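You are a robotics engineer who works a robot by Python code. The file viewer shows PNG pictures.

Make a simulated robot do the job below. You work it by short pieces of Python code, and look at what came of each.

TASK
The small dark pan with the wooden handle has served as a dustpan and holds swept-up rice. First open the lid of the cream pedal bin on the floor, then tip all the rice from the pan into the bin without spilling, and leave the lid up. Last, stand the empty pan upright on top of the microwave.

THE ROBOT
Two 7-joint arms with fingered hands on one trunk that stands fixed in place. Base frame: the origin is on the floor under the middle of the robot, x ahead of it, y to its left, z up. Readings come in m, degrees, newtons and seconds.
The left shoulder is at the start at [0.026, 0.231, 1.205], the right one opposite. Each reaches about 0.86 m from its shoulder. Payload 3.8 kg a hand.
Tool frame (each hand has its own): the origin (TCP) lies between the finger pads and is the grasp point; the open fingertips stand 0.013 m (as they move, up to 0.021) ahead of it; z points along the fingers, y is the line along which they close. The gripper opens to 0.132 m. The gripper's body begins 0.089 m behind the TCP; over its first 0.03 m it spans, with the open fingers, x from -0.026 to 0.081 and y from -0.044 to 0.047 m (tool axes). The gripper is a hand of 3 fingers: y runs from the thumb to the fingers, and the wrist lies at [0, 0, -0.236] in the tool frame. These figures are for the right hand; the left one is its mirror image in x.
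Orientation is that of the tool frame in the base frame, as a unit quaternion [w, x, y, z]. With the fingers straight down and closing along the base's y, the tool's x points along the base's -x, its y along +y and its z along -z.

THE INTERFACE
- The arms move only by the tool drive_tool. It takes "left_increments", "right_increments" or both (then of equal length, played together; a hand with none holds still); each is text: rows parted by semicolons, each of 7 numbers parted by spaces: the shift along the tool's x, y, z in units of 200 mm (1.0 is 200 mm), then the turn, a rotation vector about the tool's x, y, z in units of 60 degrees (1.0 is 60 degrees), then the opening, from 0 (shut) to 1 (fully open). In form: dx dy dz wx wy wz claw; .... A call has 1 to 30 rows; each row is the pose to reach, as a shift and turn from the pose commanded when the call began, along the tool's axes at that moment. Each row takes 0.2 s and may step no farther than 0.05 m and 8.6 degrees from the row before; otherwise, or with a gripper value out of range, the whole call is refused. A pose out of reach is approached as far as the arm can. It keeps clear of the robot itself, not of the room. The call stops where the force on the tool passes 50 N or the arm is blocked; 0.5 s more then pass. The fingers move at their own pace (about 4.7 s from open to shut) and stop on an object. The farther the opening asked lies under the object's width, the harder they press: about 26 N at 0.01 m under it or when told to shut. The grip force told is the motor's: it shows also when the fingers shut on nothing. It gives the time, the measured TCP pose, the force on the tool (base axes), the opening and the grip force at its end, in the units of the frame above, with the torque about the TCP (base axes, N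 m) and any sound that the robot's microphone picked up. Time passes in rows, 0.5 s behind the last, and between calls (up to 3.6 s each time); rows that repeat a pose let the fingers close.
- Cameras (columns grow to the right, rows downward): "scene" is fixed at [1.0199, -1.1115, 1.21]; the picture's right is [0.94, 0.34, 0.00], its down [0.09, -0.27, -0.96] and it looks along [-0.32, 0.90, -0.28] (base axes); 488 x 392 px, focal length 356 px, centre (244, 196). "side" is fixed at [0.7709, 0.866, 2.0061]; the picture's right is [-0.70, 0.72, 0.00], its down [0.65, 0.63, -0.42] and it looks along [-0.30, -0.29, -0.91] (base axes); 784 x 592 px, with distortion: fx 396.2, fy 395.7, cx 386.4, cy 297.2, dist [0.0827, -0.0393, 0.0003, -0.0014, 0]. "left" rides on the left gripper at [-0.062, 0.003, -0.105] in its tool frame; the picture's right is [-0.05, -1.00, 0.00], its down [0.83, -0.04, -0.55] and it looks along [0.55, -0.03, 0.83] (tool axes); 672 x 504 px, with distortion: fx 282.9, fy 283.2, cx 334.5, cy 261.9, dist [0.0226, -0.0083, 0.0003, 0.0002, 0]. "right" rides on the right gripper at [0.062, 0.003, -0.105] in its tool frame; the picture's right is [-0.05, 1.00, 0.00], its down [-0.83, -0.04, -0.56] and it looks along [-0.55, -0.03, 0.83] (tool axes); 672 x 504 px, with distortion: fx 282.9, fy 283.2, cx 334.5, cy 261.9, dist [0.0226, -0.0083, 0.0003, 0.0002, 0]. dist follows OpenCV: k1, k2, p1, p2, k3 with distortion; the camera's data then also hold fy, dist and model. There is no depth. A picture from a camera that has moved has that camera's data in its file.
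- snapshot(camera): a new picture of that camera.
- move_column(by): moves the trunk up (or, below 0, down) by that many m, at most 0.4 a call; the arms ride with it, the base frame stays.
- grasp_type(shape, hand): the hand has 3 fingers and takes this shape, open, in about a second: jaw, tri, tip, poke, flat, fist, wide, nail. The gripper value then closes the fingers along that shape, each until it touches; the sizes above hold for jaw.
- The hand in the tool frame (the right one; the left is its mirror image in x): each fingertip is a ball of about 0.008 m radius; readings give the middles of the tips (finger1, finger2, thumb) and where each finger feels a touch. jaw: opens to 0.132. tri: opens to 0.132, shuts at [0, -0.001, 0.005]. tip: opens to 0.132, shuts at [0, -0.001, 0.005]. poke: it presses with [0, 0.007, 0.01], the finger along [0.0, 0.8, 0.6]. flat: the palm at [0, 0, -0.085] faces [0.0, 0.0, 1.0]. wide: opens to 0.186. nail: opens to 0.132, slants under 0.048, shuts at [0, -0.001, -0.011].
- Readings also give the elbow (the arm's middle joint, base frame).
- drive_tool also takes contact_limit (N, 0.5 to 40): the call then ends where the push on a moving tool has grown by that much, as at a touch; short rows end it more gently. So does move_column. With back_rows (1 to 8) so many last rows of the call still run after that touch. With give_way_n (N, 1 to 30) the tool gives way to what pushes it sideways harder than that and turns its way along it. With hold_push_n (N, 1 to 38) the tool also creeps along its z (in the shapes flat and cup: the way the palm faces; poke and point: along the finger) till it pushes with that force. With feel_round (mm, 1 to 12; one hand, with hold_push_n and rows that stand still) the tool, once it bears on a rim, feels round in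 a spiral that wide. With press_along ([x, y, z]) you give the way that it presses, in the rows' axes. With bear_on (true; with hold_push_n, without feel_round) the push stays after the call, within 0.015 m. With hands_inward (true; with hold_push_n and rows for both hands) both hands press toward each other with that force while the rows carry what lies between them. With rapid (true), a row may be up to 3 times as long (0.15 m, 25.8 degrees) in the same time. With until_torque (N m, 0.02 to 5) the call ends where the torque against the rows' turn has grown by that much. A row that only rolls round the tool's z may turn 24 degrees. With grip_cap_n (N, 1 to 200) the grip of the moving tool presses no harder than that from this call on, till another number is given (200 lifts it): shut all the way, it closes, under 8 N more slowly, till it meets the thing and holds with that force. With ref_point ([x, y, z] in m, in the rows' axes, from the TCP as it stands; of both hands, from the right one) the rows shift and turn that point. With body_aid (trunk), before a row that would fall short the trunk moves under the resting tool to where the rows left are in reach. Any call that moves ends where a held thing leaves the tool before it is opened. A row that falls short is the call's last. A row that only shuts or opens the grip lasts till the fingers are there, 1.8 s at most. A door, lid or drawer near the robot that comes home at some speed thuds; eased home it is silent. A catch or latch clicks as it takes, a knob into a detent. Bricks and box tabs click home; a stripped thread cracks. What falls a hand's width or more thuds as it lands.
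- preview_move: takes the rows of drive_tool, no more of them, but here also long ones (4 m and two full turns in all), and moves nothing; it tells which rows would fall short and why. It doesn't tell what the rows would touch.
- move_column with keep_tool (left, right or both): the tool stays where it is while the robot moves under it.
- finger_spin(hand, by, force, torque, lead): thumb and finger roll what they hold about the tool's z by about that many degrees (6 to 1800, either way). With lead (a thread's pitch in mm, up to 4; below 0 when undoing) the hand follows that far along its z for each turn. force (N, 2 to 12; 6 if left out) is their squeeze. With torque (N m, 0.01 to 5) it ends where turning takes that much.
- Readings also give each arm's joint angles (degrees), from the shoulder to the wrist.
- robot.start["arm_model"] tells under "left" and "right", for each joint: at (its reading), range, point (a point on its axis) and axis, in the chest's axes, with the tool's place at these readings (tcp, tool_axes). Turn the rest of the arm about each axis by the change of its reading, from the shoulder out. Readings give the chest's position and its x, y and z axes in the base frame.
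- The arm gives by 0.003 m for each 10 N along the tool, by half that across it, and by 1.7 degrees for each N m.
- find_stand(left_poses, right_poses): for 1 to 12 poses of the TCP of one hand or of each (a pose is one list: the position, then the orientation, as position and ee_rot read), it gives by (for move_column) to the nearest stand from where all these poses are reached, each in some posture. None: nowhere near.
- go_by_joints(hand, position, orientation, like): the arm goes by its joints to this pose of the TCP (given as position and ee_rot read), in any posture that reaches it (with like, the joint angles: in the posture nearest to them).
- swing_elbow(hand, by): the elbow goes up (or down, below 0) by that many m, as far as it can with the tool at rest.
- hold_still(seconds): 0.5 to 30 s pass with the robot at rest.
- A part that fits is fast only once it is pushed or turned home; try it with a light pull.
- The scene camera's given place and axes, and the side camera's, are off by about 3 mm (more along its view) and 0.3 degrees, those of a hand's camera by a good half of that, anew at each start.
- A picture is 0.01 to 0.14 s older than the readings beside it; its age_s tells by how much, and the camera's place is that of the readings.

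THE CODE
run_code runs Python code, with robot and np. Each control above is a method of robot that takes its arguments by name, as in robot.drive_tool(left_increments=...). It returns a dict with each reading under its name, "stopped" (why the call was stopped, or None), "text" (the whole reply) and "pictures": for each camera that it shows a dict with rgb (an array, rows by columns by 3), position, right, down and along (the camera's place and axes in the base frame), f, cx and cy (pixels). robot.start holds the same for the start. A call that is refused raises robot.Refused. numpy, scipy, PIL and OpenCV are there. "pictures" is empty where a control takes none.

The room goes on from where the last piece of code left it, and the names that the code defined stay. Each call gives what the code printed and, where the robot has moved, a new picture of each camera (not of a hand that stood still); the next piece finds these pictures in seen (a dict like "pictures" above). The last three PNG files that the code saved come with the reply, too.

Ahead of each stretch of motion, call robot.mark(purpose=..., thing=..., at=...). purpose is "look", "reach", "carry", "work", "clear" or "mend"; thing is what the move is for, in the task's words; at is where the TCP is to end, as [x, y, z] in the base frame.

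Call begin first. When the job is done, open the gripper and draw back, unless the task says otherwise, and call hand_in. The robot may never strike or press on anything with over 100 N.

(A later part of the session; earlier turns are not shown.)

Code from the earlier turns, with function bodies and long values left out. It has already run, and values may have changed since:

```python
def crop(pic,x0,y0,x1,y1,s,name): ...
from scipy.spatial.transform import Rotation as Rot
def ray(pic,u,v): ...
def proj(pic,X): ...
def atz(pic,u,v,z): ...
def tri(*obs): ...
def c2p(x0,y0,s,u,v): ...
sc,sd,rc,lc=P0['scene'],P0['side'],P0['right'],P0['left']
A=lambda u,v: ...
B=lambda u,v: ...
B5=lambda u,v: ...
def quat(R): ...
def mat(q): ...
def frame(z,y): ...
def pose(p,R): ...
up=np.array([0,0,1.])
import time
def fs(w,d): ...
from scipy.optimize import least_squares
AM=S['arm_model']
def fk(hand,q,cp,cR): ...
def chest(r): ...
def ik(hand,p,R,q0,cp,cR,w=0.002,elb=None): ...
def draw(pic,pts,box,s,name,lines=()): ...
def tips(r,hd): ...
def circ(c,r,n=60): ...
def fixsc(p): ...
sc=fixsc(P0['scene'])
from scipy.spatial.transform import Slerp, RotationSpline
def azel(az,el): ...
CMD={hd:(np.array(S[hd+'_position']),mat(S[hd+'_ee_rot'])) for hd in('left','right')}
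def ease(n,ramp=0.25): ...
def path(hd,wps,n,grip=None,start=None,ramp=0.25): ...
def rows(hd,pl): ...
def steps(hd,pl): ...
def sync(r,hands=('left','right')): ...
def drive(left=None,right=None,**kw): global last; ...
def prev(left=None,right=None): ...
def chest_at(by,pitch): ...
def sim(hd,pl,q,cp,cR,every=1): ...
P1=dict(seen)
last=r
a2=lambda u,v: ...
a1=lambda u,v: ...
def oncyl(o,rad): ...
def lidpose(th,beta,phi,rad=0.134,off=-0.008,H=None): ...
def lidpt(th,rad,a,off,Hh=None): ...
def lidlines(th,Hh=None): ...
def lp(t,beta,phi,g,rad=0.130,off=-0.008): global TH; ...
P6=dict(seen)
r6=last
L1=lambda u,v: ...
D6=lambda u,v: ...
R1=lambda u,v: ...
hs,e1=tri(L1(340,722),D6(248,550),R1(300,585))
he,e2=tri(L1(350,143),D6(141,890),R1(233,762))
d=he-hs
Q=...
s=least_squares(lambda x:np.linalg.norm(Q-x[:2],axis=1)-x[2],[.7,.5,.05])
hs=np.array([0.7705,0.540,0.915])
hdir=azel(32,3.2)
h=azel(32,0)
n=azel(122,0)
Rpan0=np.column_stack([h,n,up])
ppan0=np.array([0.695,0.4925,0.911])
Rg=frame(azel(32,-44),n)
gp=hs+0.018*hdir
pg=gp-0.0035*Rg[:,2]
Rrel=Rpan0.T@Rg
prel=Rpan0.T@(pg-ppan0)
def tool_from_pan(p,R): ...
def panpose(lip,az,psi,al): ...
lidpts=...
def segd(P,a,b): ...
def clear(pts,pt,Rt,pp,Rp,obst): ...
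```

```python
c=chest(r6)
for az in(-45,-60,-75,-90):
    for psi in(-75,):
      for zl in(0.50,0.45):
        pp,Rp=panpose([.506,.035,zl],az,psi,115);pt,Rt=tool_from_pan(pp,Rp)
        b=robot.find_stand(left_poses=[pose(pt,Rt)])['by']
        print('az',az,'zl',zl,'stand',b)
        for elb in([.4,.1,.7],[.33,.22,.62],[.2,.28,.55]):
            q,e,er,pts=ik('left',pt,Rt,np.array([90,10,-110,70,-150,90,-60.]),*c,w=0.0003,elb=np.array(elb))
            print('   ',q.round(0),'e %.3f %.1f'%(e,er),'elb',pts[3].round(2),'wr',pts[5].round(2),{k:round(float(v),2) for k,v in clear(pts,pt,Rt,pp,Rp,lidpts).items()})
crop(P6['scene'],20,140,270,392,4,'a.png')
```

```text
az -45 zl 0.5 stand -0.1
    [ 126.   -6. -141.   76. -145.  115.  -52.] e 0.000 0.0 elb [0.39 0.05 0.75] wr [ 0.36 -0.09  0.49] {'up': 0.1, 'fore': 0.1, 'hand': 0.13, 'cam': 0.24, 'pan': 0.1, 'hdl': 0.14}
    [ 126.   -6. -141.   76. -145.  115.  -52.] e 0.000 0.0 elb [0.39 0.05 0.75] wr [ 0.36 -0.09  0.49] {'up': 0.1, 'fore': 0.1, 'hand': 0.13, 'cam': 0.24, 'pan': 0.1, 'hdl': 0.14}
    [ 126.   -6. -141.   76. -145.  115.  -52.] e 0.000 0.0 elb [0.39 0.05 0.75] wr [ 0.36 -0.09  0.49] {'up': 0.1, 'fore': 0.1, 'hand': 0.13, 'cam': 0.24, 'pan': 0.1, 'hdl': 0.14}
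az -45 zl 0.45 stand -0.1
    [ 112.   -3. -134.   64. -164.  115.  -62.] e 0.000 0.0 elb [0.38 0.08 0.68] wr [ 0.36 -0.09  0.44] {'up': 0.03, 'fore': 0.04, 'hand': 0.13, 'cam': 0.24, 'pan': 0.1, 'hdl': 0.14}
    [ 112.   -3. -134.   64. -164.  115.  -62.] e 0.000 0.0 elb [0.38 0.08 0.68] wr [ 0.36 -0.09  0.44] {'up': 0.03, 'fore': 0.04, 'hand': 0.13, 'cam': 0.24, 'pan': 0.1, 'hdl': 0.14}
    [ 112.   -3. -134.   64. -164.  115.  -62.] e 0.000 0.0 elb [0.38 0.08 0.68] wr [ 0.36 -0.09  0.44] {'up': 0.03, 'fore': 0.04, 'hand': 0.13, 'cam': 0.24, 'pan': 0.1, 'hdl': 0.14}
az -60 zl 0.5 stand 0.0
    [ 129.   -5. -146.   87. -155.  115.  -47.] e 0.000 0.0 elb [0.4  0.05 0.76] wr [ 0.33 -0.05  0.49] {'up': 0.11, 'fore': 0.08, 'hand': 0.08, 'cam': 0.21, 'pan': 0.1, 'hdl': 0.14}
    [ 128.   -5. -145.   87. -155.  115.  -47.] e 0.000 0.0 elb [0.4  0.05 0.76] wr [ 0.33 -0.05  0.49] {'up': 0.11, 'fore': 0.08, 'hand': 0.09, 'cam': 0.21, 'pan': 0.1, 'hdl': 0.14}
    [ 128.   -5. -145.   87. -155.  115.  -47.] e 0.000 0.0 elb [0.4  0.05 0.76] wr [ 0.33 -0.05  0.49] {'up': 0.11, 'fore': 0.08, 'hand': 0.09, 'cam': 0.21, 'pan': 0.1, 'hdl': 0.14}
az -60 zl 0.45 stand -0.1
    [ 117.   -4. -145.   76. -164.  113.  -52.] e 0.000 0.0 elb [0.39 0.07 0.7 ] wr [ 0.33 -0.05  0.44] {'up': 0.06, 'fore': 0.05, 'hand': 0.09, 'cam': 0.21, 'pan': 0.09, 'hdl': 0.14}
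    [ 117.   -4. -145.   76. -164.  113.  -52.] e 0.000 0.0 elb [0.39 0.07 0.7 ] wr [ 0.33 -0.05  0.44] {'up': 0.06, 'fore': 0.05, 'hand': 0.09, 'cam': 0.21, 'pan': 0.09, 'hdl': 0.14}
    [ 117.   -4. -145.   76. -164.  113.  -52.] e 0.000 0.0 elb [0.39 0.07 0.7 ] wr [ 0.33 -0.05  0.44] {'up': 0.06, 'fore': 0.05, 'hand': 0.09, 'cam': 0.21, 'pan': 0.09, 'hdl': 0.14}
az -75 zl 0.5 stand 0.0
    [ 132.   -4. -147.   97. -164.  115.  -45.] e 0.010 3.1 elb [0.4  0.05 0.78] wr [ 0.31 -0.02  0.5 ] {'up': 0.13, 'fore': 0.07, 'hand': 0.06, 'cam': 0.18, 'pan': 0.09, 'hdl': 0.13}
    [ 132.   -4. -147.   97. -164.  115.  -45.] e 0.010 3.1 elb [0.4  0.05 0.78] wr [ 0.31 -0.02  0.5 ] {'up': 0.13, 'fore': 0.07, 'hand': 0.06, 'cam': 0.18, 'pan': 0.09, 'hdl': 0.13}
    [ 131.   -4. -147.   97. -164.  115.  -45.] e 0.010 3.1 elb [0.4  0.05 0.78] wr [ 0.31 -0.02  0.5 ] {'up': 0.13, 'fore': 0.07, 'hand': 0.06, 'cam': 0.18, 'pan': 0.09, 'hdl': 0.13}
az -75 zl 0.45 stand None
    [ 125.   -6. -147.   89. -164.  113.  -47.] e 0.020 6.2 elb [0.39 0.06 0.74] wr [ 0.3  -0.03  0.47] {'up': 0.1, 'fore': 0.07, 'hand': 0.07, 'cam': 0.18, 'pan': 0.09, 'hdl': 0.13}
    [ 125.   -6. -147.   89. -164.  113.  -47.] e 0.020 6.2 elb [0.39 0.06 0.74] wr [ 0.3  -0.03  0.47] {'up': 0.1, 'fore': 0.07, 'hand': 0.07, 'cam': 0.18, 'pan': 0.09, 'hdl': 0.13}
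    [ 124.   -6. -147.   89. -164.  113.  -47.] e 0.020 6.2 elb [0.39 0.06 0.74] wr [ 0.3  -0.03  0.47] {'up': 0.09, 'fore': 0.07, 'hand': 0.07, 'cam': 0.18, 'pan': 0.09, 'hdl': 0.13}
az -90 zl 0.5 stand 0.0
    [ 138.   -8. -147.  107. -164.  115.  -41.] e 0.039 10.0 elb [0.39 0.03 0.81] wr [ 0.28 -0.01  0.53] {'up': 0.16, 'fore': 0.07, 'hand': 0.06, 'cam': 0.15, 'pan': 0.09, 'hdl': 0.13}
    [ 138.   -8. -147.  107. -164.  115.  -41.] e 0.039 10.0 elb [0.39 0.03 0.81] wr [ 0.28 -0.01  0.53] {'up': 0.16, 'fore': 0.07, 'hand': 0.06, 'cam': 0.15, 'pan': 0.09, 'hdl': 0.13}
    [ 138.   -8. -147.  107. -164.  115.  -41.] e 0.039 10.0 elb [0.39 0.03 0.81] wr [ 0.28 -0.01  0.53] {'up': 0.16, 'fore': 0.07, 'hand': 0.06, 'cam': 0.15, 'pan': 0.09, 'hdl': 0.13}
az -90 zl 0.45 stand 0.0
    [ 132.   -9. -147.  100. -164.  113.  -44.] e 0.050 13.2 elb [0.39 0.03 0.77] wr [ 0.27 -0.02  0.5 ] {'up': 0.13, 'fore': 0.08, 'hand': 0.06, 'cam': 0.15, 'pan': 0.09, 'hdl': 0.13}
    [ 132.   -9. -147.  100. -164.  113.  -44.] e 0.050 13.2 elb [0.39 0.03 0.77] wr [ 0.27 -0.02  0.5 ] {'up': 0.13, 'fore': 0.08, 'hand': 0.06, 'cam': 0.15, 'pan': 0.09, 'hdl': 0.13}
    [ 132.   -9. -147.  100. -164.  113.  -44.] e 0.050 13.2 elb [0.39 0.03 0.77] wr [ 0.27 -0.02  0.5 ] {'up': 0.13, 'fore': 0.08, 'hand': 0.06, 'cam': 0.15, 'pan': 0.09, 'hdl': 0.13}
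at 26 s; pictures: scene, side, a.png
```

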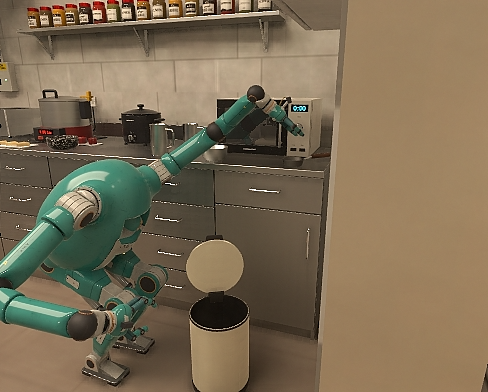

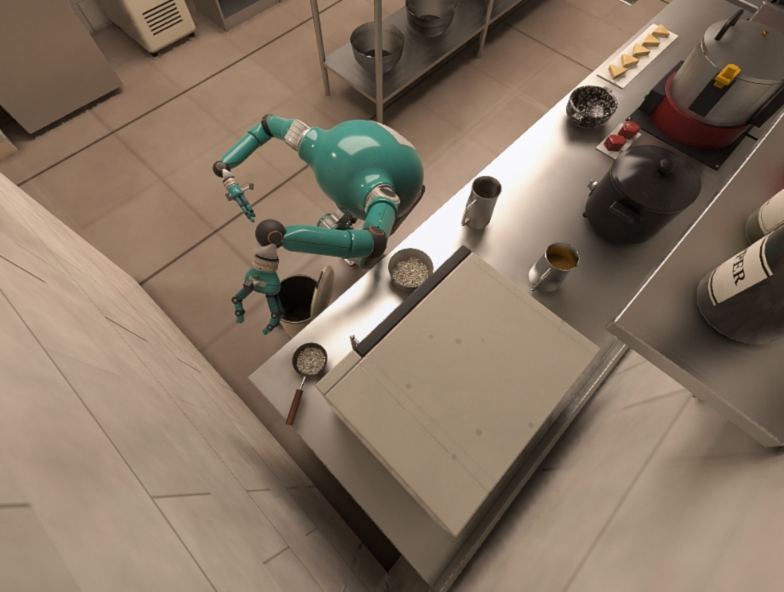

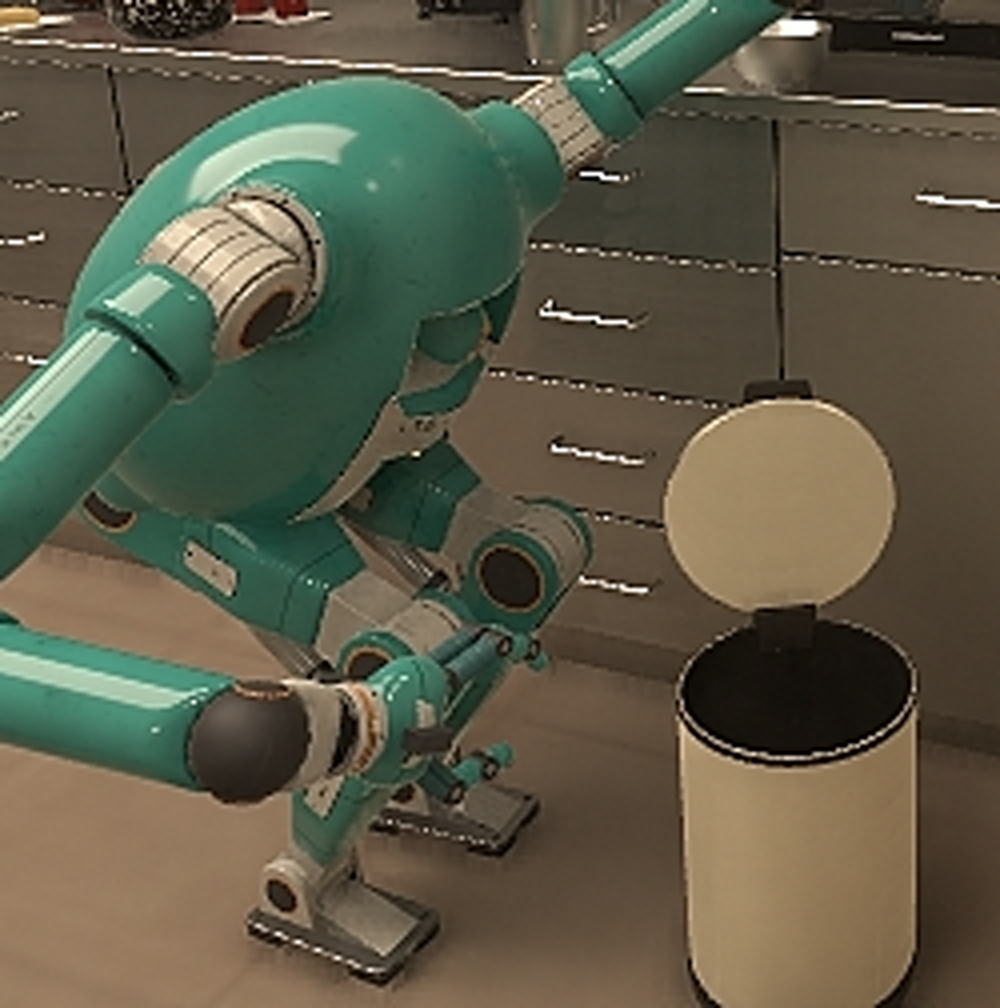

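```python
_m=AM['left'];_P=np.array(_m['point']);_A=np.array(_m['axis']);_A/=np.linalg.norm(_A,axis=1)[:,None];_at=np.array(_m['at']);_T=np.array(_m['tcp']);_R=Rot.from_matrix(np.array(_m['tool_axes']).T).as_matrix();RG=np.array(_m['range'])
_K=[np.array([[0,-a[2],a[1]],[a[2],0,-a[0]],[-a[1],a[0],0]]) for a in _A];_K2=[k@k for k in _K];I3=np.eye(3)
def ffk(q,c):
    R=c[1].copy();t=c[0].copy();pts=np.zeros((7,3));ax=np.zeros((7,3));d=np.radians(q-_at)
    for i in range(7):
        pts[i]=R@_P[i]+t;ax[i]=R@_A[i];Ri=I3+np.sin(d[i])*_K[i]+(1-np.cos(d[i]))*_K2[i]
        t=R@(_P[i]-Ri@_P[i])+t;R=R@Ri
    return R@_T+t,R@_R,pts,ax
def jac(p,pts,ax): return np.vstack([np.cross(ax,p-pts).T,0.3*ax.T])
def newton(q,p,R,c,it=30):
    q=np.array(q,float)
    for k in range(it):
        a,b,pts,ax=ffk(q,c);e=np.r_[p-a,0.3*Rot.from_matrix(R@b.T).as_rotvec()]
        if np.linalg.norm(e)<3e-4: return q,pts,jac(a,pts,ax)
        J=jac(a,pts,ax);dq=J.T@np.linalg.solve(J@J.T+1e-4*np.eye(6),e);q+=np.degrees(dq)*min(1,0.4/np.abs(dq).max())
    return None,None,None
def wrap(q): return (q+180)%360-180
def flip(q):
    q=q.copy();q[4]+=180;q[5]*=-1;q[6]+=180;return wrap(q)
def marg(q): return np.minimum(q-RG[:,0],RG[:,1]-q).min()
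def sweep(p,R,c,q0=(110,0,-130,70,-150,100,-55),step=7):
    q,pts,J=newton(q0,p,R,c)
    if q is None or q[3]<15: return []
    out=[(q,pts)]
    for sg in(1,-1):
        qq,JJ=q,J;v0=None;o=[]
        for k in range(60):
            v=np.linalg.svd(JJ)[2][-1];v=v*np.sign(v[2])*sg if v0 is None else v*np.sign(v@v0);v0=v
            qq,pts,JJ=newton(qq+step*v,p,R,c)
            if qq is None: break
            m3=np.minimum(qq-RG[:,0],RG[:,1]-qq)[:3].min()
            if m3<-12 and k>4: break
            o.append((qq,pts))
        out=out+o if sg==1 else o[::-1]+out
    return out
def setgrasp(az,el=-44,along=0.018):
    global Rg,pg,Rrel,prel,gp
    z=azel(az,el);Rg=frame(z,np.cross(hdir,z));gp=hs+along*hdir;pg=gp-0.0035*z
    Rrel=Rpan0.T@Rg;prel=Rpan0.T@(pg-ppan0)
c33=chest(r6)
for gaz in(32,20):
  setgrasp(gaz)
  for psi in(-80,-60):
    for az in(-35,-50,-65,-80):
        pp,Rp=panpose([.52,.045,.47],az,psi,128);pt,Rt=tool_from_pan(pp,Rp)
        o=sweep(pt,Rt,c33)
        if not o: print(gaz,psi,az,'no');continue
        i=np.argmax([marg(wrap(q)) for q,_ in o]);j=np.argmax([marg(flip(q)) for q,_ in o])
        print(gaz,psi,az,'wr',o[i][1][5].round(2),'| A %.0f'%marg(wrap(o[i][0])),wrap(o[i][0]).round(0),o[i][1][3].round(2),'cl %.2f'%min(clear(o[i][1],pt,Rt,pp,Rp,lidpts).values()),
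          '| B %.0f'%marg(flip(o[j][0])),flip(o[j][0]).round(0),o[j][1][3].round(2),'cl %.2f'%min(clear(o[j][1],pt,Rt,pp,Rp,lidpts).values()))
```

```text
32 -80 -35 wr [ 0.39 -0.08  0.41] | A 24 [  70.    1.  -58.   52.   91.   89. -103.] [0.27 0.16 0.54] cl -0.02 | B 24 [ 70.   1. -58.  52. -89. -89.  77.] [0.27 0.16 0.54] cl -0.02
32 -80 -50 wr [ 0.36 -0.05  0.41] | A 33 [  67.   11.  -66.   67.   92.   82. -102.] [0.27 0.21 0.53] cl -0.03 | B 33 [ 67.  11. -66.  67. -88. -82.  78.] [0.27 0.21 0.53] cl -0.03
32 -80 -65 wr [ 0.34 -0.    0.41] | A 42 [ 65.  19. -69.  78.  88.  72. -98.] [0.26 0.26 0.53] cl -0.03 | B 42 [ 65.  19. -69.  78. -92. -72.  82.] [0.26 0.26 0.53] cl -0.03
32 -80 -80 wr [0.34 0.05 0.41] | A 51 [ 64.  28. -72.  85.  82.  62. -89.] [0.27 0.31 0.54] cl -0.03 | B 51 [ 64.  28. -72.  85. -98. -62.  91.] [0.27 0.31 0.54] cl -0.03
32 -60 -35 no
32 -60 -50 wr [ 0.4  -0.11  0.43] | A 18 [  72.   -5.  -50.   47.  100.   95. -118.] [0.27 0.13 0.55] cl -0.00 | B 18 [ 72.  -5. -50.  47. -80. -95.  62.] [0.27 0.13 0.55] cl -0.00
32 -60 -65 wr [ 0.37 -0.07  0.43] | A 28 [  66.    5.  -60.   64.  101.   87. -122.] [0.26 0.18 0.53] cl -0.01 | B 28 [ 66.   5. -60.  64. -79. -87.  58.] [0.26 0.18 0.53] cl -0.01
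32 -60 -80 wr [ 0.34 -0.03  0.43] | A 37 [  62.   14.  -63.   77.   99.   76. -121.] [0.25 0.24 0.52] cl -0.01 | B 37 [ 62.  14. -63.  77. -81. -76.  59.] [0.25 0.24 0.52] cl -0.01
20 -80 -35 wr [ 0.39 -0.11  0.44] | A 22 [  71.   -1.  -56.   55.   98.   92. -100.] [0.27 0.14 0.54] cl -0.01 | B 22 [ 71.  -1. -56.  55. -82. -92.  80.] [0.27 0.14 0.54] cl -0.01
20 -80 -50 wr [ 0.35 -0.07  0.44] | A 31 [  67.    9.  -65.   71.  100.   84. -101.] [0.27 0.2  0.53] cl -0.02 | B 31 [ 67.   9. -65.  71. -80. -84.  79.] [0.27 0.2  0.53] cl -0.02
20 -80 -65 wr [ 0.33 -0.02  0.44] | A 41 [ 64.  18. -68.  83.  97.  74. -99.] [0.26 0.26 0.53] cl -0.02 | B 41 [ 64.  18. -68.  83. -83. -74.  81.] [0.26 0.26 0.53] cl -0.02
20 -80 -80 wr [0.32 0.03 0.44] | A 50 [ 62.  27. -70.  91.  93.  62. -93.] [0.26 0.31 0.53] cl -0.02 | B 50 [ 62.  27. -70.  91. -87. -62.  87.] [0.26 0.31 0.53] cl -0.02
20 -60 -35 no
20 -60 -50 wr [ 0.42 -0.13  0.45] | A 15 [  77.   -7.  -51.   43.  111.  100. -111.] [0.28 0.11 0.57] cl 0.01 | B 15 [  77.   -7.  -51.   43.  -69. -100.   69.] [0.28 0.11 0.57] cl 0.01
20 -60 -65 wr [ 0.37 -0.1   0.45] | A 23 [  68.    1.  -57.   63.  107.   92. -117.] [0.26 0.16 0.54] cl -0.01 | B 23 [ 68.   1. -57.  63. -73. -92.  63.] [0.26 0.16 0.54] cl -0.01
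20 -60 -80 wr [ 0.34 -0.06  0.45] | A 33 [  63.   10.  -61.   78.  105.   81. -120.] [0.25 0.22 0.52] cl -0.00 | B 33 [ 63.  10. -61.  78. -75. -81.  60.] [0.25 0.22 0.52] cl -0.00
at 26 s; pictures: none, as the robot has not moved
```

```python
import itertools
def best(pt,Rt,pp,Rp,c):
    o=sweep(pt,Rt,c,step=9);b=None
    for q,pts in o:
        q=wrap(q)
        if q[2]>-85 or q[4]>0: continue
        m=marg(q)
        if b is None or m>b[0]:
            cl=min(clear(pts,pt,Rt,pp,Rp,lidpts).values())
            if cl>0.05: b=(m,q,pts,cl)
    return b
t0=time.time();out=[]
for gaz,gel in((32,-44),(20,-44),(20,-35)):
  setgrasp(gaz,gel)
  for by in(-0.24,-0.28,-0.33):
    c=chest_at(by,11+(-by)*95)
    for psi in(-85,-70,-55):
      for az in(-45,-60,-75,-90):
        for zl in(0.48,):
          pp,Rp=panpose([.52,.045,zl],az,psi,128);pt,Rt=tool_from_pan(pp,Rp)
          b=best(pt,Rt,pp,Rp,c)
          if b: out.append((b[0],gaz,gel,by,psi,az,zl,b[1].round(0),b[2][3].round(2),b[2][5].round(2),round(b[3],2)))
out.sort(key=lambda a:-a[0])
for o in out[:30]:print('%.0f'%o[0],*o[1:])
print(time.time()-t0)
```

```text
13 20 -35 -0.28 -55 -60 0.48 [ 101.   -7. -130.   42. -151.   99.  -76.] [0.34 0.08 0.72] [ 0.4  -0.11  0.5 ] 0.08
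11 20 -35 -0.33 -55 -60 0.48 [ 119.   -4. -136.   61. -137.  104.  -68.] [0.38 0.07 0.73] [ 0.4  -0.11  0.5 ] 0.08
10 20 -35 -0.33 -55 -45 0.48 [ 113.   -8. -133.   40. -131.  105.  -75.] [0.36 0.06 0.71] [ 0.44 -0.14  0.5 ] 0.08
10 20 -35 -0.33 -55 -75 0.48 [ 120.    1. -136.   75. -151.  105.  -65.] [0.4  0.09 0.74] [ 0.36 -0.07  0.5 ] 0.07
8 20 -35 -0.28 -70 -45 0.48 [ 103.   -8. -139.   47. -154.  100.  -62.] [0.34 0.08 0.73] [ 0.38 -0.09  0.48] 0.08
8 20 -44 -0.33 -55 -60 0.48 [ 109.   -9. -136.   42. -143.  107.  -78.] [0.35 0.06 0.69] [ 0.41 -0.13  0.46] 0.07
8 20 -35 -0.28 -55 -75 0.48 [ 108.   -4. -139.   61. -152.   98.  -66.] [0.37 0.08 0.75] [ 0.36 -0.07  0.5 ] 0.08
7 20 -35 -0.33 -70 -45 0.48 [ 119.   -4. -140.   64. -146.  107.  -57.] [0.38 0.07 0.73] [ 0.38 -0.09  0.48] 0.09
7 20 -44 -0.33 -55 -75 0.48 [ 115.   -5. -139.   62. -149.  108.  -70.] [0.37 0.07 0.71] [ 0.37 -0.09  0.46] 0.07
6 20 -44 -0.28 -55 -75 0.48 [  98.   -9. -138.   43. -158.  101.  -75.] [0.33 0.08 0.71] [ 0.37 -0.09  0.46] 0.07
6 20 -44 -0.33 -70 -45 0.48 [ 110.   -8. -139.   47. -151.  109.  -67.] [0.35 0.06 0.69] [ 0.39 -0.12  0.46] 0.07
6 32 -44 -0.33 -55 -60 0.48 [ 108.   -7. -137.   47. -152.  109.  -84.] [0.35 0.07 0.68] [ 0.39 -0.1   0.44] 0.05
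5 32 -44 -0.33 -55 -75 0.48 [ 112.   -3. -142.   64. -159.  110.  -77.] [0.37 0.08 0.7 ] [ 0.36 -0.07  0.44] 0.05
4 32 -44 -0.33 -70 -45 0.48 [ 107.   -7. -141.   46. -160.  111.  -74.] [0.35 0.07 0.68] [ 0.39 -0.09  0.43] 0.05
4 20 -44 -0.33 -70 -60 0.48 [ 115.   -5. -142.   65. -157.  111.  -59.] [0.37 0.07 0.71] [ 0.36 -0.08  0.46] 0.07
4 20 -35 -0.24 -55 -75 0.48 [  94.   -7. -138.   45. -160.   92.  -71.] [0.32 0.09 0.74] [ 0.36 -0.07  0.5 ] 0.08
4 20 -35 -0.33 -70 -60 0.48 [ 120.    0. -140.   78. -160.  108.  -55.] [0.4  0.09 0.74] [ 0.35 -0.05  0.48] 0.07
4 20 -35 -0.33 -55 -90 0.48 [ 123.    2. -142.   87. -160.  103.  -60.] [0.41 0.09 0.76] [ 0.34 -0.03  0.5 ] 0.06
3 20 -44 -0.33 -55 -90 0.48 [ 118.   -3. -144.   76. -158.  108.  -64.] [0.39 0.08 0.73] [ 0.33 -0.05  0.46] 0.06
2 20 -35 -0.28 -70 -60 0.48 [ 108.   -5. -144.   64. -162.  101.  -55.] [0.37 0.09 0.75] [ 0.35 -0.05  0.48] 0.07
2 20 -35 -0.28 -55 -90 0.48 [ 111.   -2. -145.   74. -161.   98.  -60.] [0.38 0.09 0.77] [ 0.34 -0.03  0.5 ] 0.06
1 32 -44 -0.28 -55 -75 0.48 [  97.   -9. -146.   44. -161.  101.  -79.] [0.33 0.08 0.7 ] [ 0.36 -0.07  0.44] 0.05
0 20 -44 -0.28 -70 -60 0.48 [ 100.  -10. -147.   46. -160.  102.  -61.] [0.33 0.07 0.71] [ 0.36 -0.08  0.46] 0.07
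-0 20 -35 -0.24 -70 -60 0.48 [  95.   -9. -147.   48. -163.   94.  -56.] [0.33 0.09 0.75] [ 0.35 -0.05  0.48] 0.07
-1 20 -44 -0.33 -85 -45 0.48 [ 115.   -6. -146.   66. -165.  115.  -49.] [0.37 0.07 0.71] [ 0.35 -0.06  0.45] 0.06
-1 20 -44 -0.28 -55 -90 0.48 [ 103.   -5. -143.   61. -165.  103.  -68.] [0.35 0.09 0.73] [ 0.33 -0.05  0.46] 0.05
-2 20 -35 -0.24 -55 -90 0.48 [ 100.   -6. -149.   61. -163.   92.  -60.] [0.35 0.09 0.77] [ 0.34 -0.03  0.5 ] 0.06
-2 20 -44 -0.33 -70 -75 0.48 [ 118.   -3. -148.   78. -166.  112.  -53.] [0.39 0.08 0.73] [ 0.33 -0.03  0.46] 0.05
-3 20 -35 -0.33 -85 -45 0.48 [ 122.   -4. -150.   78. -162.  111.  -41.] [0.39 0.07 0.75] [ 0.35 -0.03  0.47] 0.06
-3 20 -44 -0.24 -55 -90 0.48 [  90.   -9. -147.   44. -167.   94.  -69.] [0.31 0.09 0.73] [ 0.33 -0.05  0.46] 0.06
1.6311378479003906
at 26 s; pictures: none, as the robot has not moved
```

```python
out=[]
for gaz,gel in((22,-38),(16,-36),(10,-34)):
  setgrasp(gaz,gel);o2=[]
  print(gaz,gel,'angle to handle',np.degrees(np.arccos(Rg[:,2]@hdir)).round(1),'y',Rg[:,1],'wrist',pg-.236*Rg[:,2],'thumb pip in pan',prel+Rrel@[0,-.057,-.05])
  for by in(-0.24,-0.28,-0.32,-0.36):
    c=chest_at(by,11+(-by)*95)
    for psi in(-82,):
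      for az in(-10,-20,-30,-40,-50):
        for zl in(0.46,0.50):
          pp,Rp=panpose([.515,.045,zl],az,psi,128);pt,Rt=tool_from_pan(pp,Rp)
          b=best(pt,Rt,pp,Rp,c)
          if b: o2.append((b[0],gaz,gel,by,psi,az,zl,b[1].round(0),b[2][3].round(2),b[2][5].round(2),round(b[3],2)))
  o2.sort(key=lambda a:-a[0])
  for o in o2[:9]:print('  %.0f'%o[0],*o[1:])
```

```text
22 -38 angle to handle 42.2 y [-0.5092  0.8363 -0.2033] wrist [0.6108 0.4788 1.0635] thumb pip in pan [ 0.065  -0.0482  0.0495]
  5 22 -38 -0.32 -82 -20 0.46 [ 101.  -12. -142.   30. -154.  104.  -64.] [0.32 0.06 0.67] [ 0.41 -0.11  0.44] 0.06
  5 22 -38 -0.32 -82 -10 0.5 [ 107.  -11. -137.   33. -148.  110.  -68.] [0.34 0.06 0.69] [ 0.44 -0.13  0.48] 0.08
  5 22 -38 -0.28 -82 -20 0.5 [  97.  -14. -142.   27. -154.  102.  -65.] [0.31 0.06 0.7 ] [ 0.41 -0.11  0.48] 0.09
  5 22 -38 -0.36 -82 -10 0.46 [ 112.  -10. -142.   34. -142.  110.  -65.] [0.34 0.05 0.66] [ 0.44 -0.13  0.44] 0.06
  4 22 -38 -0.32 -82 -30 0.46 [ 107.   -8. -143.   47. -158.  108.  -58.] [0.35 0.07 0.69] [ 0.38 -0.09  0.44] 0.06
  4 22 -38 -0.28 -82 -30 0.5 [ 103.   -9. -143.   46. -158.  106.  -58.] [0.34 0.07 0.73] [ 0.38 -0.09  0.48] 0.08
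  4 22 -38 -0.32 -82 -20 0.5 [ 114.   -9. -142.   49. -145.  111.  -59.] [0.36 0.06 0.72] [ 0.41 -0.11  0.48] 0.09
  3 22 -38 -0.32 -82 -30 0.5 [ 117.   -7. -144.   61. -150.  112.  -53.] [0.37 0.06 0.74] [ 0.38 -0.09  0.48] 0.09
  3 22 -38 -0.36 -82 -20 0.46 [ 117.   -7. -142.   50. -146.  112.  -59.] [0.37 0.06 0.68] [ 0.41 -0.11  0.44] 0.06
16 -36 angle to handle 42.0 y [-0.4838  0.8094 -0.333 ] wrist [0.5995 0.4961 1.0568] thumb pip in pan [ 0.0645 -0.0415  0.0554]
  11 16 -36 -0.28 -82 -20 0.5 [ 102.  -11. -136.   36. -153.  104.  -59.] [0.33 0.06 0.72] [ 0.41 -0.12  0.5 ] 0.1
  9 16 -36 -0.32 -82 -20 0.46 [ 105.   -9. -136.   38. -153.  106.  -58.] [0.34 0.06 0.68] [ 0.41 -0.12  0.46] 0.07
  7 16 -36 -0.28 -82 -30 0.5 [ 106.   -7. -138.   51. -157.  106.  -53.] [0.35 0.07 0.74] [ 0.38 -0.1   0.5 ] 0.09
  7 16 -36 -0.32 -82 -30 0.46 [ 109.   -6. -138.   53. -157.  108.  -53.] [0.36 0.07 0.7 ] [ 0.38 -0.1   0.46] 0.06
  6 16 -36 -0.36 -82 -10 0.46 [ 117.  -10. -141.   40. -135.  109.  -57.] [0.36 0.05 0.68] [ 0.44 -0.14  0.46] 0.07
  5 16 -36 -0.32 -82 -10 0.5 [ 112.  -10. -136.   38. -141.  110.  -60.] [0.35 0.05 0.71] [ 0.44 -0.14  0.5 ] 0.09
  5 16 -36 -0.32 -82 -20 0.5 [ 118.   -9. -142.   53. -138.  109.  -51.] [0.37 0.05 0.74] [ 0.41 -0.12  0.5 ] 0.1
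  5 16 -36 -0.36 -82 -20 0.46 [ 121.   -7. -142.   54. -138.  110.  -51.] [0.37 0.05 0.7 ] [ 0.41 -0.12  0.46] 0.07
  5 16 -36 -0.28 -82 -30 0.46 [  95.  -12. -142.   33. -159.   98.  -55.] [0.31 0.07 0.7 ] [ 0.38 -0.1   0.46] 0.07
10 -34 angle to handle 42.6 y [-0.4491  0.767  -0.4582] wrist [0.5902 0.515  1.0499] thumb pip in pan [ 0.0646 -0.0338  0.061 ]
  11 10 -34 -0.28 -82 -20 0.5 [ 106.  -10. -136.   41. -145.  103.  -51.] [0.34 0.06 0.74] [ 0.41 -0.13  0.52] 0.11
  10 10 -34 -0.32 -82 -20 0.46 [ 110.   -9. -136.   43. -145.  105.  -51.] [0.35 0.06 0.7 ] [ 0.41 -0.13  0.48] 0.08
  10 10 -34 -0.28 -82 -30 0.5 [ 110.   -7. -137.   55. -149.  105.  -46.] [0.36 0.07 0.76] [ 0.38 -0.11  0.52] 0.1
  9 10 -34 -0.32 -82 -30 0.46 [ 113.   -6. -137.   57. -150.  106.  -45.] [0.37 0.07 0.72] [ 0.38 -0.11  0.48] 0.08
  7 10 -34 -0.32 -82 -30 0.5 [ 123.   -5. -139.   67. -142.  108.  -42.] [0.38 0.06 0.77] [ 0.38 -0.11  0.52] 0.1
  7 10 -34 -0.32 -82 -10 0.5 [ 116.   -9. -136.   42. -133.  108.  -52.] [0.36 0.05 0.73] [ 0.44 -0.14  0.52] 0.1
  7 10 -34 -0.32 -82 -40 0.46 [ 116.   -4. -140.   67. -155.  106.  -41.] [0.38 0.07 0.73] [ 0.36 -0.08  0.48] 0.08
  7 10 -34 -0.28 -82 -40 0.5 [ 113.   -5. -140.   66. -154.  105.  -41.] [0.37 0.07 0.78] [ 0.36 -0.08  0.52] 0.1
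  7 10 -34 -0.24 -82 -30 0.5 [  96.  -11. -136.   37. -157.   97.  -51.] [0.32 0.07 0.75] [ 0.38 -0.11  0.52] 0.1
at 26 s; pictures: none, as the robot has not moved
```

```python
setgrasp(16,-36)
sync(last,('left',))
for az,zl in((-30,.46),(-22,.47),(-38,.47)):
    wps=[tool_from_pan(*panpose(l,a,-82,al))+(0.0,) for l,a,al in(([.64,.25,.98],15,0),([.60,.05,.85],-10,0),([.53,.0,.65],az,0),([.52,.02,.56],az,0),([.515,.04,.52],az,35),([.515,.045,zl+.01],az,70),([.515,.045,zl],az,95),([.515,.045,zl],az,110),([.515,.045,zl],az,120),([.515,.045,zl],az,130),([.515,.045,zl],az,140),([.515,.045,zl],az,150))]
    print(az,zl);prev(left=wps)
```

```text
-30 0.46
L (np.float64(0.2746), np.float64(35.0))
every row is in reach
left fingertips at the last pose, as now bent (base frame): [[0.605, -0.055, 0.495], [0.595, -0.038, 0.509], [0.606, 0.002, 0.444]]
-22 0.47
L (np.float64(0.2746), np.float64(35.0))
every row is in reach
left fingertips at the last pose, as now bent (base frame): [[0.618, -0.042, 0.505], [0.606, -0.026, 0.519], [0.611, 0.015, 0.454]]
-38 0.47
L (np.float64(0.2746), np.float64(35.0))
left hand would fall short: row 12 (row 12: joint 3, 6 at its end (1 is at the shoulder); short by 0.005 m and 9.0 degrees; another posture of the arm reaches the last pose; with body_aid the robot looks for a place from which the rows are in reach)
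left fingertips at the last pose, as now bent (base frame): [[0.59, -0.067, 0.505], [0.583, -0.049, 0.519], [0.599, -0.01, 0.454]]
at 26 s; pictures: scene, side
```

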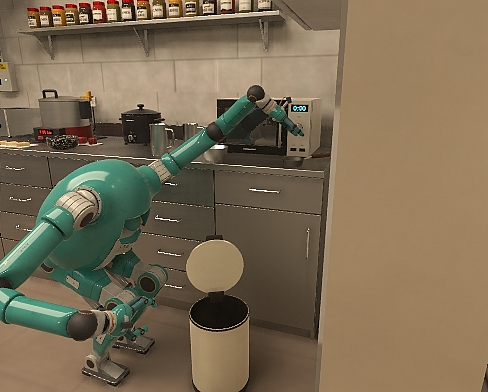

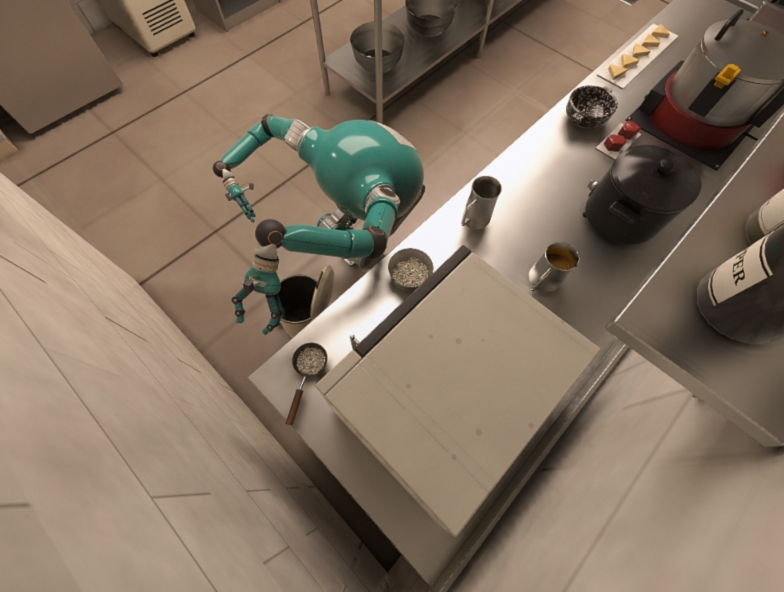

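```python
robot.mark(purpose='reach',thing='small dark pan with the wooden handle',at=pg.round(3).tolist())
r=robot.move_column(by=0.17,keep_tool='left');last=r;print(r['text']);sync(r)
r7=r;cp,cR=chest(r)
ppre=pg-0.04*Rg[:,2]-0.02*Rg[:,0]
pmid=ppre+np.array([-0.005,-0.04,0.04])
Rm=Slerp([0,1],Rot.from_matrix([CMD['left'][1],Rg]))(0.8).as_matrix()
pl=path('left',[(pmid,Rm),(ppre,Rg)],11,grip=0.34,ramp=0.35)
prev(left=pl+[(pg,Rg,0.34)]);sim('left',pl+[(pg,Rg,0.34)],r['left_joint angles'],cp,cR,3);print(ppre,pg)
```

```text
time_s: 29.2
left_position: [0.7396, 0.3654, 1.0438]
left_ee_rot: [0.412, -0.195, 0.885, 0.091]
left_ft_force: [-0.2, 0.5, 0.1]
left_ft_torque: [-0.02, -0.02, 0.0]
left_grip_width: 0.0591
left_finger_force: 0.0
left_shape: jaw
left_fingertips: [[-0.0122, 0.0371, 0.0067], [0.0116, 0.0369, 0.0063], [0.0002, -0.0395, 0.0045]]
left_joint angles: [144.1, 75.7, -96.7, 81.3, -111.5, 71.8, -25.7]
left_elbow: [0.3164, 0.4365, 1.1501]
right_position: [0.4199, -0.3102, 0.7028]
right_ee_rot: [0.059, 0.085, 0.84, 0.532]
right_ft_force: [0.1, -1.0, -0.2]
right_ft_torque: [0.01, 0.03, 0.01]
right_grip_width: 0.0593
right_finger_force: 0.1
right_shape: jaw
right_fingertips: [[0.0115, 0.0378, 0.0046], [-0.0123, 0.0382, 0.0054], [0.0001, -0.039, 0.0033]]
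right_joint angles: [19.7, 47.9, 22.3, 98.8, 111.2, -85.8, -78.4]
right_elbow: [0.079, -0.4819, 0.7755]
trunk travel left (down, up): [-0.307, 0.175]
chest position: [0.0546, 0.0006, 1.0079]
chest axes: [[0.8472, 0.0, -0.5313], [0.0, 1.0, 0.0], [0.5313, 0.0, 0.8472]]
L (np.float64(0.0447), np.float64(3.08))
every row is in reach
left fingertips at the last pose, as now bent (base frame): [[0.775, 0.586, 0.911], [0.765, 0.573, 0.893], [0.805, 0.518, 0.929]]
0 [ 144.   76.  -97.   81. -111.   72.  -26.] e 0.000 0.0 elb [0.317 0.436 1.149] wr [0.576 0.294 1.196]
3 [ 141.   82.  -96.   79. -110.   64.  -28.] e 0.000 0.0 elb [0.299 0.461 1.135] wr [0.576 0.359 1.184]
6 [ 134.   87.  -96.   73. -105.   50.  -30.] e 0.000 0.0 elb [0.28  0.486 1.112] wr [0.575 0.447 1.143]
9 [ 127.   89.  -96.   68. -100.   40.  -32.] e 0.000 0.0 elb [0.277 0.494 1.095] wr [0.576 0.495 1.099]
11 [122.  83. -97.  61. -99.  35. -32.] e 0.000 0.0 elb [0.301 0.481 1.078] wr [0.599 0.496 1.057]
[0.7599 0.5507 0.9563] [0.783  0.5487 0.9181]
at 29 s; pictures: scene, right, side
```

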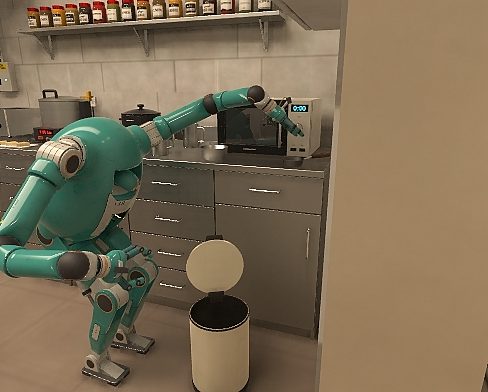

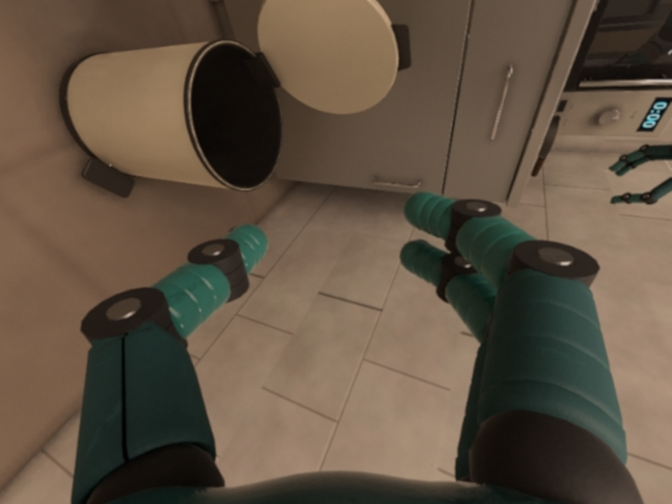

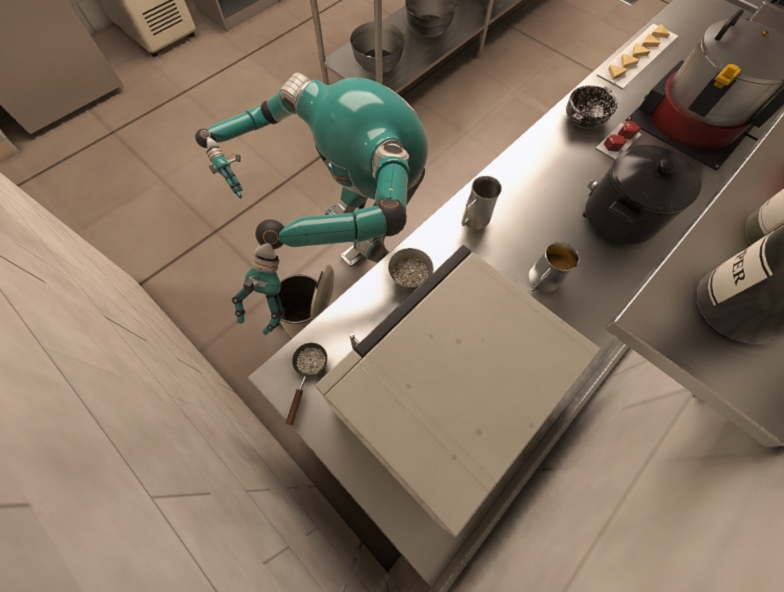

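```python
P7=dict(seen)
print('knob',tri((P7['right'],608,117),(sc,*A(757,303)),(P1['right'],614,82)))
ppre=pg-0.035*Rg[:,2]-0.02*Rg[:,0]-0.007*Rg[:,1]
pmid=ppre+np.array([-0.005,-0.04,0.035])
pl=path('left',[(pmid,Rm),(ppre,Rg)],12,grip=0.34,ramp=0.4)
r=drive(left=pl);r8=r
```

```text
knob (array([0.6892, 0.6116, 1.0346]), [0.0025, 0.0016, 0.0009])
left err [-0.0006 -0.     -0.0008] [ 0.15  0.04 -0.07]
time_s: 32.1
left_position: [0.7666, 0.5461, 0.9549]
left_ee_rot: [0.453, -0.306, 0.837, -0.032]
left_ft_force: [0.1, -0.3, -0.4]
left_ft_torque: [-0.02, -0.01, -0.01]
left_grip_width: 0.0438
left_finger_force: 0.1
left_shape: jaw
left_fingertips: [[-0.012, 0.0304, 0.0048], [0.0119, 0.0297, 0.0044], [0.0003, -0.0303, 0.0039]]
left_joint angles: [125.8, 87.0, -95.1, 65.5, -99.9, 39.8, -32.6]
left_elbow: [0.2827, 0.4873, 1.09]
right_position: [0.4189, -0.311, 0.7042]
right_ee_rot: [0.059, 0.085, 0.84, 0.532]
right_ft_force: [0.0, -0.1, 0.5]
right_ft_torque: [0.0, -0.01, -0.01]
right_grip_width: 0.0593
right_finger_force: 0.1
right_shape: jaw
right_fingertips: [[0.0115, 0.0378, 0.0046], [-0.0123, 0.0382, 0.0054], [0.0001, -0.039, 0.0033]]
right_joint angles: [19.7, 48.0, 22.4, 98.9, 111.3, -85.8, -78.3]
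right_elbow: [0.079, -0.4819, 0.7755]
left joints allow a turn about the tool's z of: [140.0, -200.0]
trunk travel left (down, up): [-0.307, 0.175]
chest position: [0.0546, 0.0006, 1.0075]
chest axes: [[0.8469, 0.0, -0.5317], [0.0, 1.0, 0.0], [0.5317, 0.0, 0.8469]]
at 32 s; pictures: scene, left, side
```

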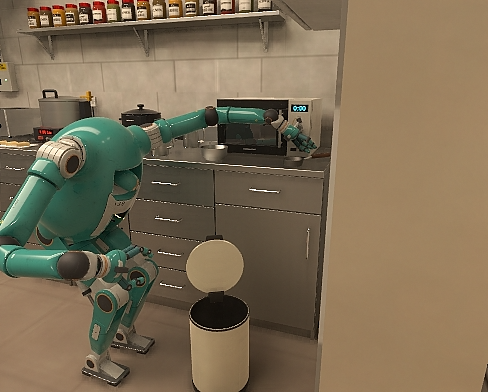

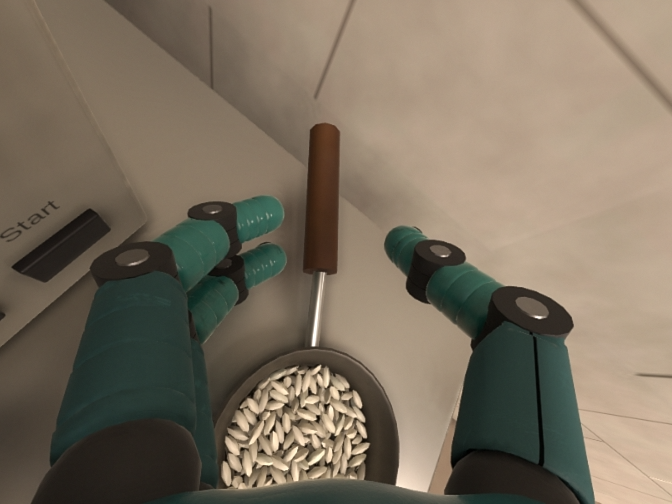

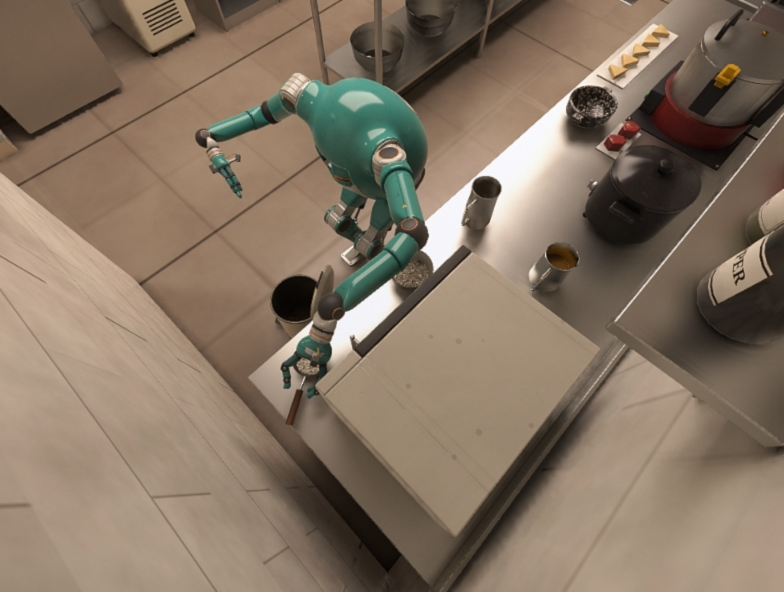

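```python
P8=dict(seen)
def ring(c,ax,r):
    a=np.cross(ax,up);a/=np.linalg.norm(a);b=np.cross(ax,a);t=np.linspace(0,2*np.pi,40)
    return c+r*(np.outer(np.cos(t),a)+np.outer(np.sin(t),b))
draw(P8['left'],np.vstack([tips(r8,'left'),[hs,hs+.091*hdir]]),(220,100,440,400),3.4,'a.png',[ring(hs,hdir,.0094),ring(hs+.091*hdir,hdir,.0094),circ(ppan0,.049)])
# handle edges by colour
def edges(pic,vs,u0,u1):
    im=pic['rgb'].astype(float);f=(im[...,0]-im[...,1])/(im.sum(2)+1);o=[]
    for v in vs:
        s=f[v-1:v+2,u0:u1].mean(0);i=np.where(s>0.11)[0];o.append((v,u0+i[0]-.5,u0+i[-1]+.5))
    return o
E8=edges(P8['left'],range(140,262,15),295,350);E1=edges(P1['left'],range(105,178,12),160,200);print(E8,E1)
```

```text
[(140, np.float64(309.5), np.float64(338.5)), (155, np.float64(308.5), np.float64(338.5)), (170, np.float64(307.5), np.float64(338.5)), (185, np.float64(307.5), np.float64(337.5)), (200, np.float64(306.5), np.float64(337.5)), (215, np.float64(305.5), np.float64(337.5)), (230, np.float64(304.5), np.float64(337.5)), (245, np.float64(304.5), np.float64(336.5)), (260, np.float64(303.5), np.float64(336.5))] [(105, np.float64(168.5), np.float64(189.5)), (117, np.float64(168.5), np.float64(189.5)), (129, np.float64(167.5), np.float64(189.5)), (141, np.float64(167.5), np.float64(189.5)), (153, np.float64(167.5), np.float64(189.5)), (165, np.float64(167.5), np.float64(189.5)), (177, np.float64(166.5), np.float64(189.5))]
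at 32 s; pictures: a.png
```

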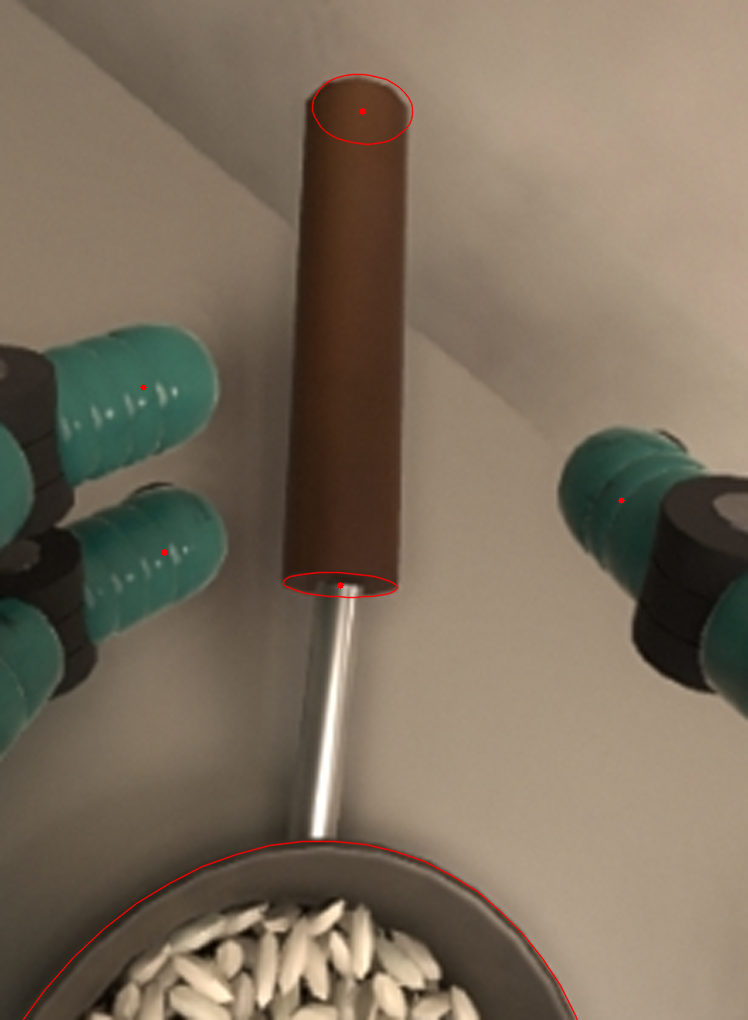

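```python
def f(x):
    p=hs+x[0]*n+x[1]*up;d=azel(32+x[2],3.2+x[3]);e=[]
    for pic,E in((P8['left'],E8),(P1['left'],E1)):
        for v,ua,ub in E:
            for u in(ua,ub):
                o,rr=ray(pic,u,v);nn=np.cross(rr,d);nn/=np.linalg.norm(nn);e.append(abs((p-o)@nn)-x[4])
    return e
s=least_squares(f,[0,0,0,0,.0094]);print(s.x,np.std(s.fun))
if abs(s.x[:2]).max()<0.003:
    hs=hs+s.x[0]*n+s.x[1]*up;hdir=azel(32+s.x[2],3.2+s.x[3]);setgrasp(16,-36,0.020)
    print(pg)
    pl=path('left',[(pg,Rg)],7,grip=0.30,ramp=0.4)
    robot.mark(purpose='reach',thing='small dark pan with the wooden handle',at=pg.round(3).tolist())
    pl+=[(pg,Rg,0.30),(pg,Rg,0.0),(pg,Rg,0.0),(pg,Rg,0.0)]
    r=drive(left=pl);r9=r
```

```text
[0.0002 0.0005 0.8144 0.0002 0.0092] 0.00016539446280403465
[0.7845 0.5502 0.9187]
left err [ 0.0012 -0.0011 -0.0001] [ 0.07 -0.06  0.01]
time_s: 35.3
left_position: [0.7857, 0.5491, 0.9186]
left_ee_rot: [0.453, -0.315, 0.833, -0.037]
left_ft_force: [0.5, -0.4, 0.1]
left_mean force: [0.02, -0.04, -0.1]
left_ft_torque: [0.02, -0.04, 0.06]
left_grip_width: 0.0129
left_finger_force: 26.0
left_shape: jaw
left_fingertips: [[-0.0118, 0.0125, 0.0049], [0.0121, 0.0121, 0.0057], [-0.0001, -0.0148, 0.0028]]
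left_touch: [[-0.0105, 0.0094, 0.0068], [0.0093, 0.0085, 0.0034], [0.0001, -0.0098, 0.0038]]
left_joint angles: [120.9, 82.9, -95.0, 60.1, -98.9, 35.1, -31.9]
left_elbow: [0.3055, 0.4792, 1.0731]
right_position: [0.419, -0.311, 0.7042]
right_ee_rot: [0.059, 0.085, 0.84, 0.532]
right_ft_force: [0.2, 0.1, 0.6]
right_mean force: [0.11, 0.17, 0.24]
right_ft_torque: [-0.01, -0.01, 0.01]
right_grip_width: 0.0593
right_finger_force: 0.1
right_shape: jaw
right_fingertips: [[0.0115, 0.0378, 0.0046], [-0.0123, 0.0382, 0.0054], [0.0001, -0.039, 0.0033]]
right_joint angles: [19.7, 48.0, 22.4, 98.9, 111.3, -85.8, -78.3]
right_elbow: [0.079, -0.4819, 0.7755]
left joints allow a turn about the tool's z of: [140.0, -200.0]
trunk travel left (down, up): [-0.307, 0.175]
chest position: [0.0547, 0.0006, 1.0075]
chest axes: [[0.8469, 0.0, -0.5317], [0.0, 1.0, 0.0], [0.5317, 0.0, 0.8469]]
at 35 s; pictures: scene, left, side
```

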